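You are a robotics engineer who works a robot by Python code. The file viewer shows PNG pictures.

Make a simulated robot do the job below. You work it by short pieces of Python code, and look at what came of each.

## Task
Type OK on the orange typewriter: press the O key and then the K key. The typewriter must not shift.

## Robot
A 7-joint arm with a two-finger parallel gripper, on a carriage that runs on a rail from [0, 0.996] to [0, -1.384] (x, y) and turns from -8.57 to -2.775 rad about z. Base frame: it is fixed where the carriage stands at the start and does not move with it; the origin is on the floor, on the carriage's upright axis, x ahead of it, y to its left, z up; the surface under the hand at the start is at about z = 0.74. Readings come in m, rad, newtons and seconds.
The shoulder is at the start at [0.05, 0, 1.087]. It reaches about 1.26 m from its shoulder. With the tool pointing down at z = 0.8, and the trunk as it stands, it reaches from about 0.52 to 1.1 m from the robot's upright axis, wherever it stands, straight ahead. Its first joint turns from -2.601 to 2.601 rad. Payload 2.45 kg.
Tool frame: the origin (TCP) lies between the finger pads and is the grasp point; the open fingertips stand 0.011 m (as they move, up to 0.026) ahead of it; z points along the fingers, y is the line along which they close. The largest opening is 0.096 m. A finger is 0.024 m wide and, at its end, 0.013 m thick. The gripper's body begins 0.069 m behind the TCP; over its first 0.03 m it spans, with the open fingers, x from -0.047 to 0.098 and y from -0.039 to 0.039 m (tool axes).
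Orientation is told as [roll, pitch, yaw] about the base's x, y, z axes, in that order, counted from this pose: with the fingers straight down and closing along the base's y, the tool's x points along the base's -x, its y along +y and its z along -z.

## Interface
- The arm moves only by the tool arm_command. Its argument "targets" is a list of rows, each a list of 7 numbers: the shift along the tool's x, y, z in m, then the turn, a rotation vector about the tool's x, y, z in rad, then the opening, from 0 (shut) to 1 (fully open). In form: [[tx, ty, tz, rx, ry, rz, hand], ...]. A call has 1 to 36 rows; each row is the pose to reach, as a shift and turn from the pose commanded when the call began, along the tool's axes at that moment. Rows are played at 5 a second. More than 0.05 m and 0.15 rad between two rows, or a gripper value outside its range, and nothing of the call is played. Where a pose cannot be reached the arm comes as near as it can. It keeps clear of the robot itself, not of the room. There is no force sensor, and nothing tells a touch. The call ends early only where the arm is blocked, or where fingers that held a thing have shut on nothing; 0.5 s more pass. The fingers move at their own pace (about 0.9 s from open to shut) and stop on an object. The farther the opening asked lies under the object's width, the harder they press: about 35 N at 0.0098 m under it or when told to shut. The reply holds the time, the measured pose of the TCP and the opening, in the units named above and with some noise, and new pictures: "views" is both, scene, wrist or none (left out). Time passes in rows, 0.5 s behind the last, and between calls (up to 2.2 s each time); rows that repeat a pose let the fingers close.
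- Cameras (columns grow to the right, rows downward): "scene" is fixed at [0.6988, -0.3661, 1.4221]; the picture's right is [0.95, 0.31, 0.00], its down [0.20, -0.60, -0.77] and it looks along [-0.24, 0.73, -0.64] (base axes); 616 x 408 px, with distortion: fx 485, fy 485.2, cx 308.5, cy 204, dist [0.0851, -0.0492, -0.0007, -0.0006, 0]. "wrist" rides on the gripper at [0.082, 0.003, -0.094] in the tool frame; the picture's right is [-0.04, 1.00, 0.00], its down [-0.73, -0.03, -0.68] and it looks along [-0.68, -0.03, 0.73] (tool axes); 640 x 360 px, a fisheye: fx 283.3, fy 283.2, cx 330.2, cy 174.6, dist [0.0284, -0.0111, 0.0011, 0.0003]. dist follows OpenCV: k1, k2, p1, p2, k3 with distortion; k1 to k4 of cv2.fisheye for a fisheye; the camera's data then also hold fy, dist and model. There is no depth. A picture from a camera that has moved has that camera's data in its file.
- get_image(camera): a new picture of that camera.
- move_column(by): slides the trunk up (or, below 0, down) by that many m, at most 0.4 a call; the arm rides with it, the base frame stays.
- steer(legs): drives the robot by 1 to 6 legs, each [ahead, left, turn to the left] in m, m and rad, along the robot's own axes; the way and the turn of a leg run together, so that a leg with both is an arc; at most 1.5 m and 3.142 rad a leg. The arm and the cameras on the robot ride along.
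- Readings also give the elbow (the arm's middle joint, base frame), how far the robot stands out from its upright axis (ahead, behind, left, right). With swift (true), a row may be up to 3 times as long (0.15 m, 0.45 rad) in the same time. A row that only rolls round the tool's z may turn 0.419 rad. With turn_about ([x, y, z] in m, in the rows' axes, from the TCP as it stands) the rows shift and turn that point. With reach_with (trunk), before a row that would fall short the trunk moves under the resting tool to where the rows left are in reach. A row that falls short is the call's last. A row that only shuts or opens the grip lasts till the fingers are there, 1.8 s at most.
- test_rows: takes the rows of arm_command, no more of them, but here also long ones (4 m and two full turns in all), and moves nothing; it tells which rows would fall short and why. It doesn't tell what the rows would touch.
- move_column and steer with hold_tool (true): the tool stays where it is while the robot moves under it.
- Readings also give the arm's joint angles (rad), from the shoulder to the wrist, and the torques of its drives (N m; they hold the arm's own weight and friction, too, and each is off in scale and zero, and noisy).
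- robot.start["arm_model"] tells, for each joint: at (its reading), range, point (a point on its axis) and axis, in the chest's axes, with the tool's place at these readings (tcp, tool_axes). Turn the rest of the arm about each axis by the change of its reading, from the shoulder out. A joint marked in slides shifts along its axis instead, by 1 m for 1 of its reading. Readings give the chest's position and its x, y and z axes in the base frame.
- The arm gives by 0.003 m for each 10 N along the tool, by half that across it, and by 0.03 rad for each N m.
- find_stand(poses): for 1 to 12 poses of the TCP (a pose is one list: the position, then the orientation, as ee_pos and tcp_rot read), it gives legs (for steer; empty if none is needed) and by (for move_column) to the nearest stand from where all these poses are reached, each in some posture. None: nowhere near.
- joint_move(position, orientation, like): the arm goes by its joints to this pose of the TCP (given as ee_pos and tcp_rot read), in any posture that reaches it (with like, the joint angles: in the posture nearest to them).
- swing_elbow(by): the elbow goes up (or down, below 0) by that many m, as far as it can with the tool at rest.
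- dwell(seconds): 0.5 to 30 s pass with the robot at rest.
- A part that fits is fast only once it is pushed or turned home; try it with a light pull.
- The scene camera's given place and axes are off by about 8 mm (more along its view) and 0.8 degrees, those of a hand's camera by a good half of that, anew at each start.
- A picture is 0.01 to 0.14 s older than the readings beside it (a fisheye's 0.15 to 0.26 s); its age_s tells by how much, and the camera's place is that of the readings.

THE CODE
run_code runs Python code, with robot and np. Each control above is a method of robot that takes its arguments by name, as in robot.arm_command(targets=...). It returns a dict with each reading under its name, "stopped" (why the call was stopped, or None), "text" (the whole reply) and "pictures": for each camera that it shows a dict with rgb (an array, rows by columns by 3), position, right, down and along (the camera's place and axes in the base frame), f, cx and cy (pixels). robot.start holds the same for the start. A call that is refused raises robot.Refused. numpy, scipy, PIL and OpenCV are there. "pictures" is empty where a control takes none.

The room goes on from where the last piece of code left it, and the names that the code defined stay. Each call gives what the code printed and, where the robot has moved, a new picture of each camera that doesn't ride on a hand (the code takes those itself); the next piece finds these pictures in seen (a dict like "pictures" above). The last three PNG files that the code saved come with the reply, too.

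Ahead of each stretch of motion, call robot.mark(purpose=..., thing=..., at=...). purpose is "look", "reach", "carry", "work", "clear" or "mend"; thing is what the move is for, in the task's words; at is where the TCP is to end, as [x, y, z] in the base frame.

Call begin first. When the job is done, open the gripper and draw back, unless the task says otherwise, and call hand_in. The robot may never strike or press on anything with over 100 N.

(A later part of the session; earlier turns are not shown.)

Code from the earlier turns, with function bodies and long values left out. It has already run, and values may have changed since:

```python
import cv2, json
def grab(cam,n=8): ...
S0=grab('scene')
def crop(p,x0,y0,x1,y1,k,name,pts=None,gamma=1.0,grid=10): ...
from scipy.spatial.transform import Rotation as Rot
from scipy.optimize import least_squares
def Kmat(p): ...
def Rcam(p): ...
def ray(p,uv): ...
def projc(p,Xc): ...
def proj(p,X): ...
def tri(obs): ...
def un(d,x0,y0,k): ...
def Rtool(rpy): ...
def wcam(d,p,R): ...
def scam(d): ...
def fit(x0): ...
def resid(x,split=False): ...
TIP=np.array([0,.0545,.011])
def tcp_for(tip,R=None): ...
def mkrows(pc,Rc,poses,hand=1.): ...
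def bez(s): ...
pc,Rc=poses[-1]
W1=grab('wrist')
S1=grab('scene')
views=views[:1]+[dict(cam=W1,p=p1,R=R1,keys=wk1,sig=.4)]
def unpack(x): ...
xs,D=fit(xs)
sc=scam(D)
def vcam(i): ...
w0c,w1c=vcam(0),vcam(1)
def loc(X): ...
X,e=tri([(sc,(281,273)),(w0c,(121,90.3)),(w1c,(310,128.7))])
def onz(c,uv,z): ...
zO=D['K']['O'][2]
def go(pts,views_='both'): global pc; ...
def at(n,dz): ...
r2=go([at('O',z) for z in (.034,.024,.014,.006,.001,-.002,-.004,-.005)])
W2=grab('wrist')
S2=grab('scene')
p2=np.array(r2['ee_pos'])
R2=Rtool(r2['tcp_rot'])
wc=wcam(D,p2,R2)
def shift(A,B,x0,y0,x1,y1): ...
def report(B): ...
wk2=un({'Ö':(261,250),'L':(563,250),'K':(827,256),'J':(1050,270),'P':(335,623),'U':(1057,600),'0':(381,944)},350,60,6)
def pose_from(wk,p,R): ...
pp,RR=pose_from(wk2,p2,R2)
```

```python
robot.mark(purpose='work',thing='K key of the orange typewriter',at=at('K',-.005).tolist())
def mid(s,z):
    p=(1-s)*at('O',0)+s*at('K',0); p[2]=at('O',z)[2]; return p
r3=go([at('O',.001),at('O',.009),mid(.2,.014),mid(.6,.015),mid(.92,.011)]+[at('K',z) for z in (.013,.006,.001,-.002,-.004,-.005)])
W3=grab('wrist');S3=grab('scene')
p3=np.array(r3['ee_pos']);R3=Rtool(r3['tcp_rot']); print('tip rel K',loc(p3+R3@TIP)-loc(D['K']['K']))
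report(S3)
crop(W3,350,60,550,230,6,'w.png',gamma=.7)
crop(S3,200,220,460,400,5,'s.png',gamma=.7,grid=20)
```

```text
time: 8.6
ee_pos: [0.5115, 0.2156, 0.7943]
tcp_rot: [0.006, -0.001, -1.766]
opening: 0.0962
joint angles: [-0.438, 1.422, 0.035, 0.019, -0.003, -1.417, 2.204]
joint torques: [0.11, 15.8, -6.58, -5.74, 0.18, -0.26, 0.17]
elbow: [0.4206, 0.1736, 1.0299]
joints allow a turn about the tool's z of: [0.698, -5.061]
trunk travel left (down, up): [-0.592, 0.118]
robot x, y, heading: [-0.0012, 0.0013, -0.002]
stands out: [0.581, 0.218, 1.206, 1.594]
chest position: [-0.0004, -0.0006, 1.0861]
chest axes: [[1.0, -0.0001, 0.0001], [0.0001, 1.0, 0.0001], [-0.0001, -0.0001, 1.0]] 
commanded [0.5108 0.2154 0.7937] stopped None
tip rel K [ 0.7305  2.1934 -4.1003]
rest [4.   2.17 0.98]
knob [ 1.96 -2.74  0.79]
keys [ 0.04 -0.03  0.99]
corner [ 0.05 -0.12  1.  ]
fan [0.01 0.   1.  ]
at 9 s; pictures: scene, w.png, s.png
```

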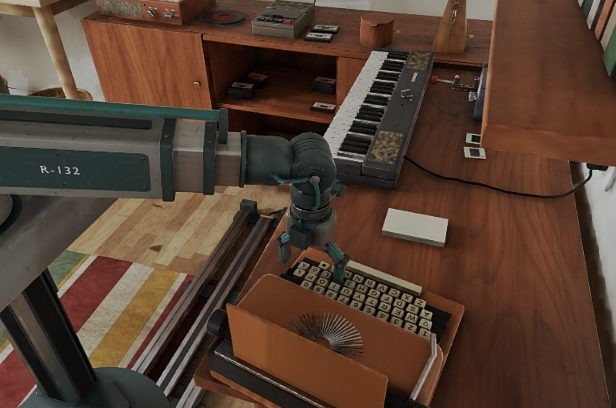

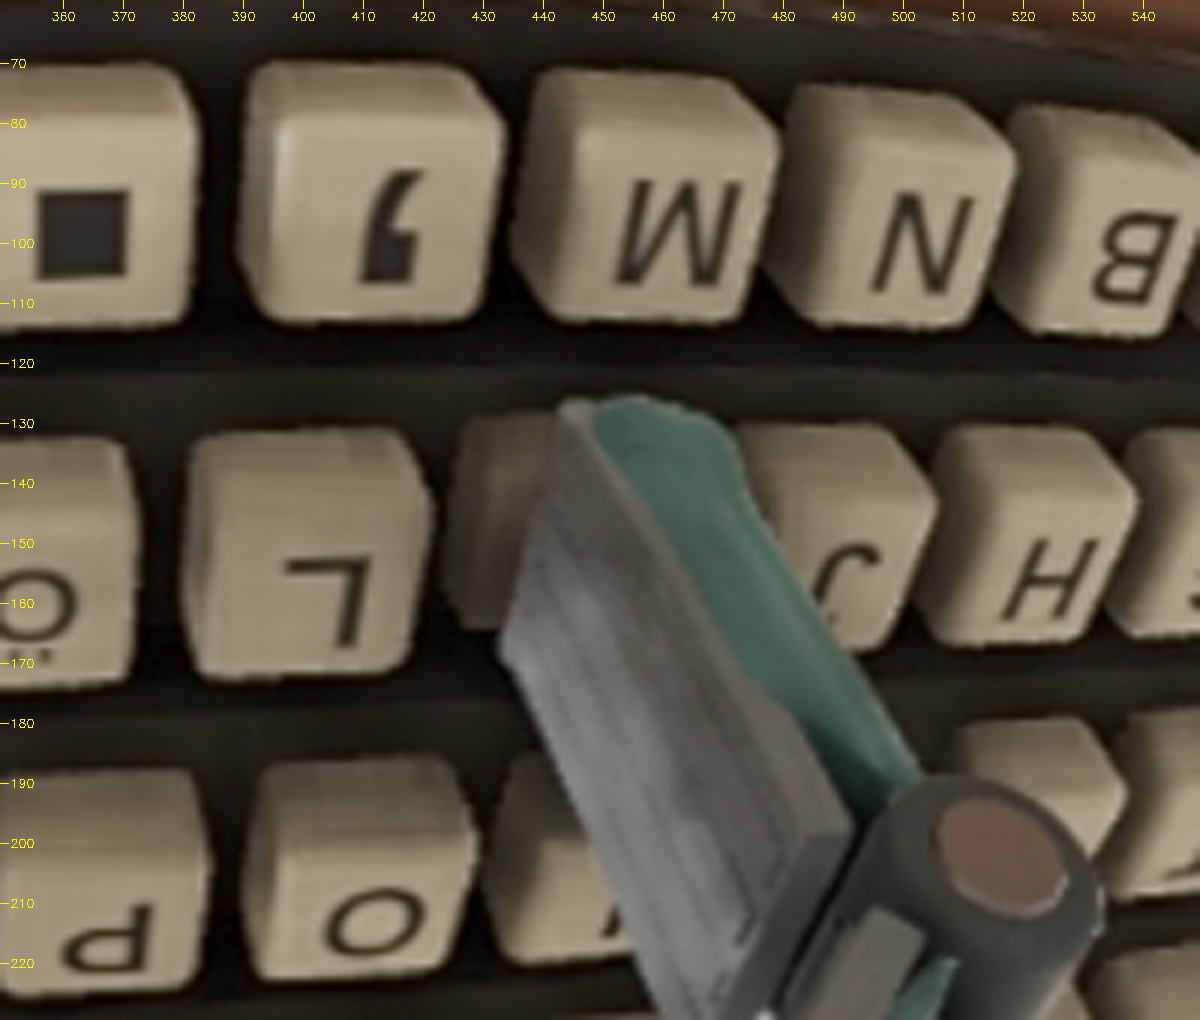

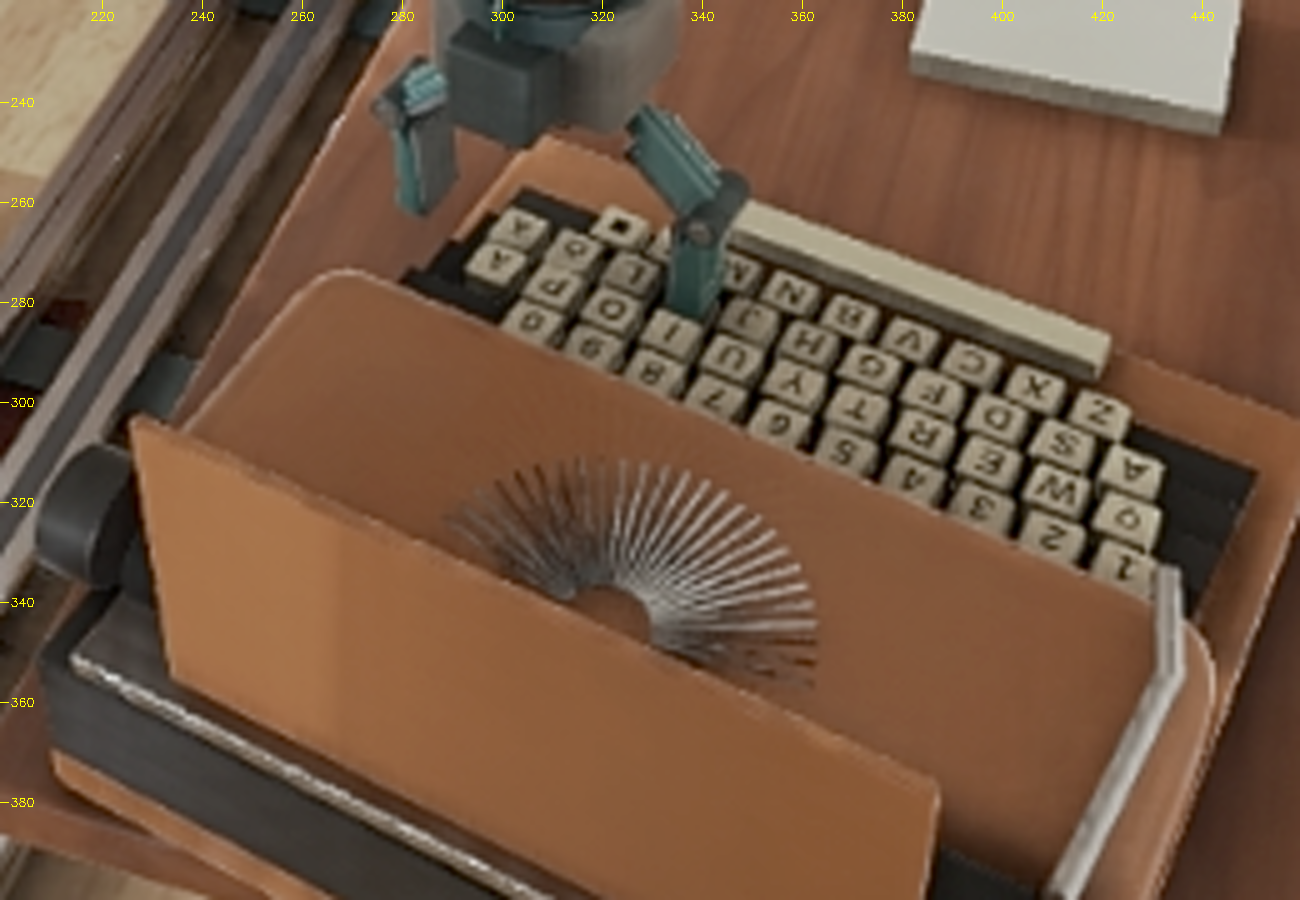

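```python
pts=[at('K',z)+D['v']*v for z,v in ((.002,0),(.018,0),(.045,.004),(.08,.012),(.115,.022),(.14,.031),(.15,.035))]
robot.mark(purpose='clear',thing='orange typewriter',at=pts[-1].tolist())
r4=go(pts)
W4=grab('wrist');S4=grab('scene'); report(S4)
crop(W4,0,0,640,360,2,'w.png',gamma=.8,grid=0)
crop(S4,200,220,480,408,5,'s.png',gamma=.7,grid=20)
```

```text
time: 10.6
ee_pos: [0.5181, 0.2505, 0.949]
tcp_rot: [0.002, 0.0, -1.762]
opening: 0.0962
joint angles: [-0.49, 1.716, 0.045, 0.031, 0.0, -1.714, 2.255]
joint torques: [0.11, 18.76, 4.61, 3.79, -0.14, -0.44, 0.16]
elbow: [0.4283, 0.2021, 1.1493]
joints allow a turn about the tool's z of: [0.698, -5.236]
trunk travel left (down, up): [-0.592, 0.118]
robot x, y, heading: [-0.0012, 0.0013, -0.002]
stands out: [0.587, 0.218, 1.206, 1.594]
chest position: [-0.0003, -0.0005, 1.086]
chest axes: [[1.0, 0.0, 0.0], [0.0, 1.0, 0.0], [0.0, 0.0, 1.0]] 
commanded [0.5174 0.2497 0.9487] stopped None
rest [3.99 2.1  0.97]
knob [ 1.94 -2.72  0.79]
keys [ 0.01 -0.01  1.  ]
corner [ 0.02 -0.01  1.  ]
fan [0.   0.02 0.99]
at 11 s; pictures: scene, w.png, s.png
```

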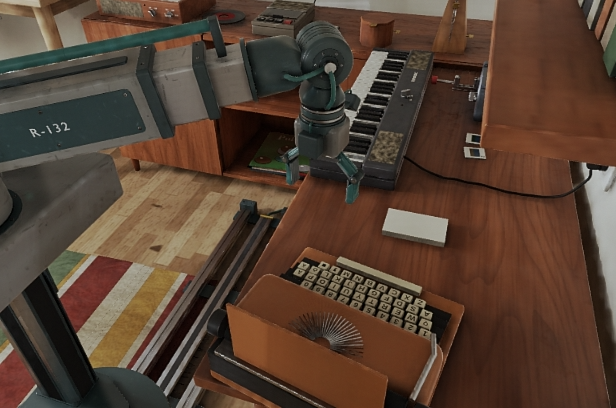

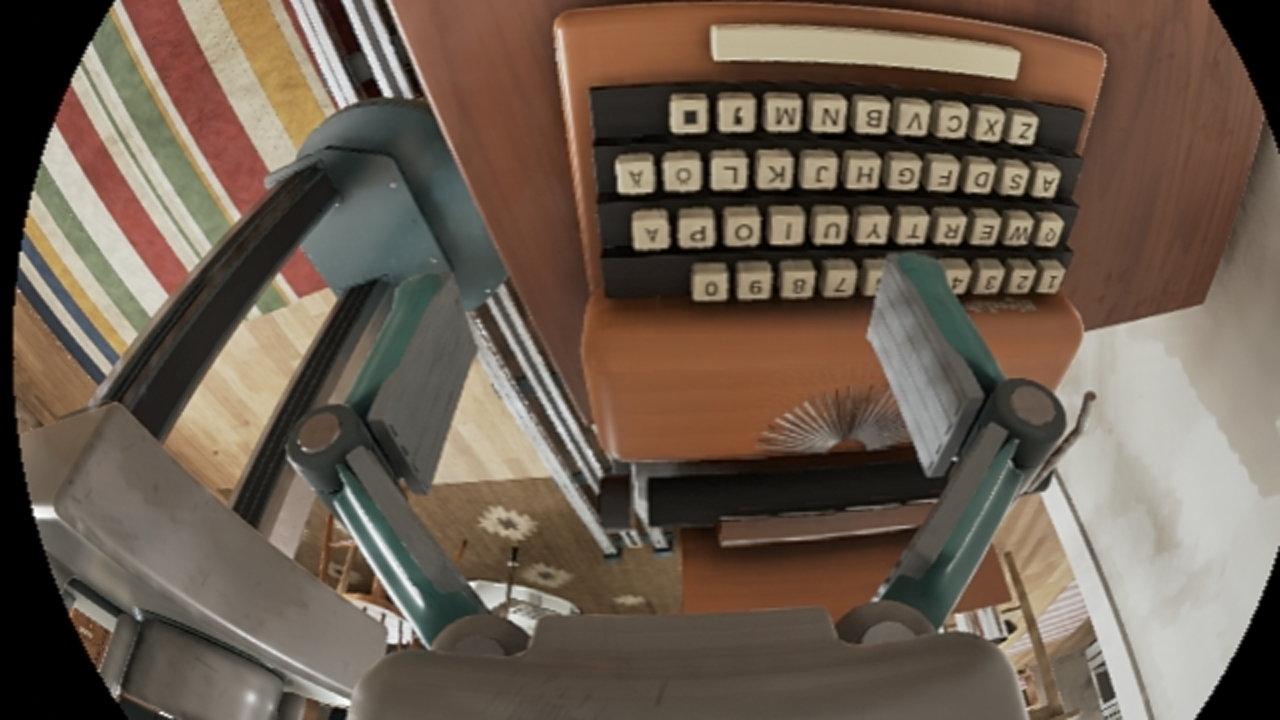

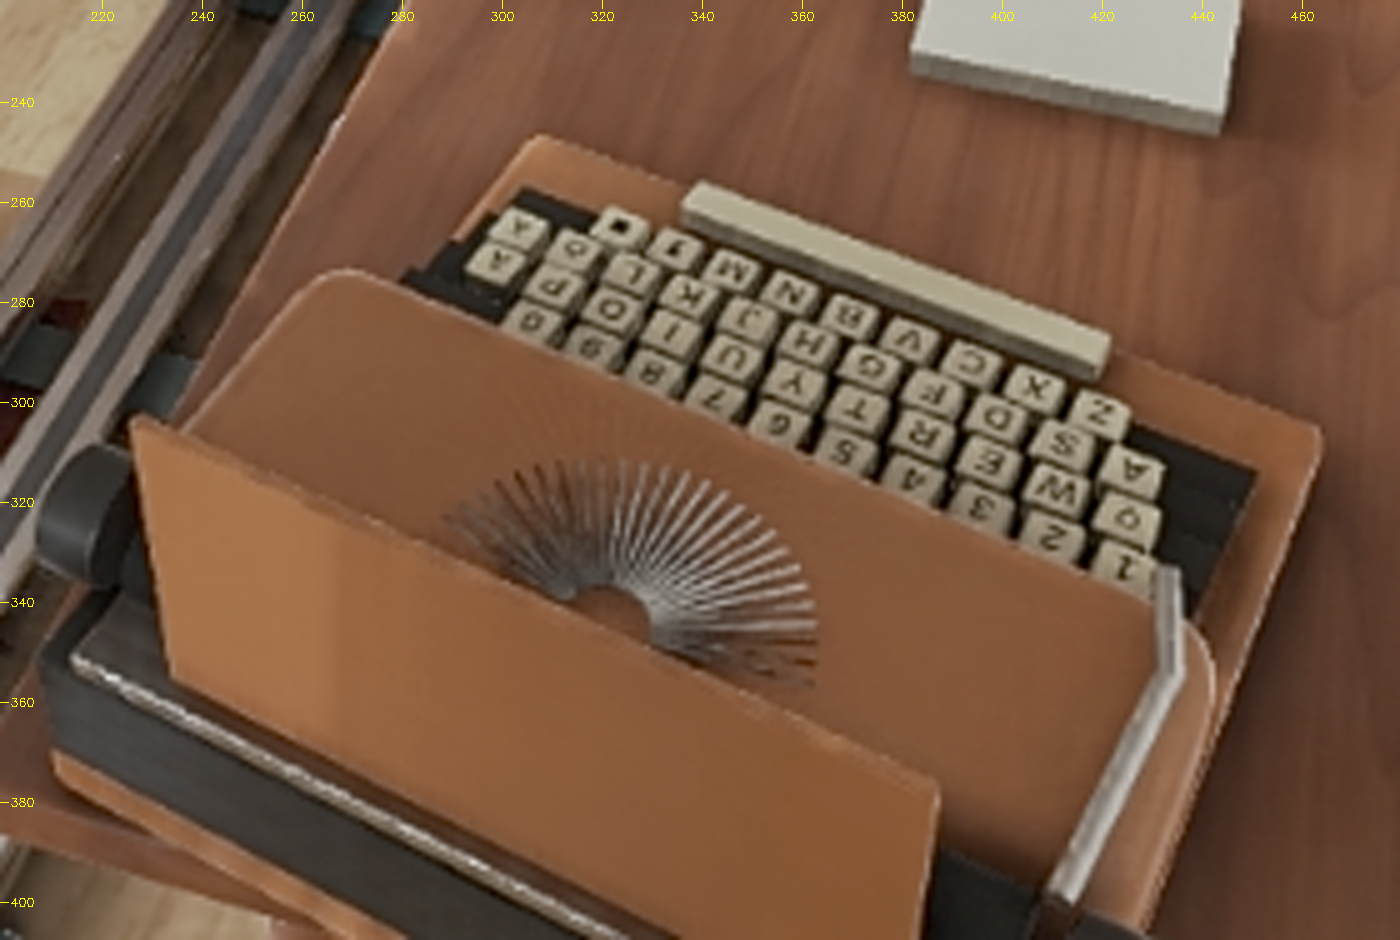

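Request:
hand_in()

```text
Handed in.
```

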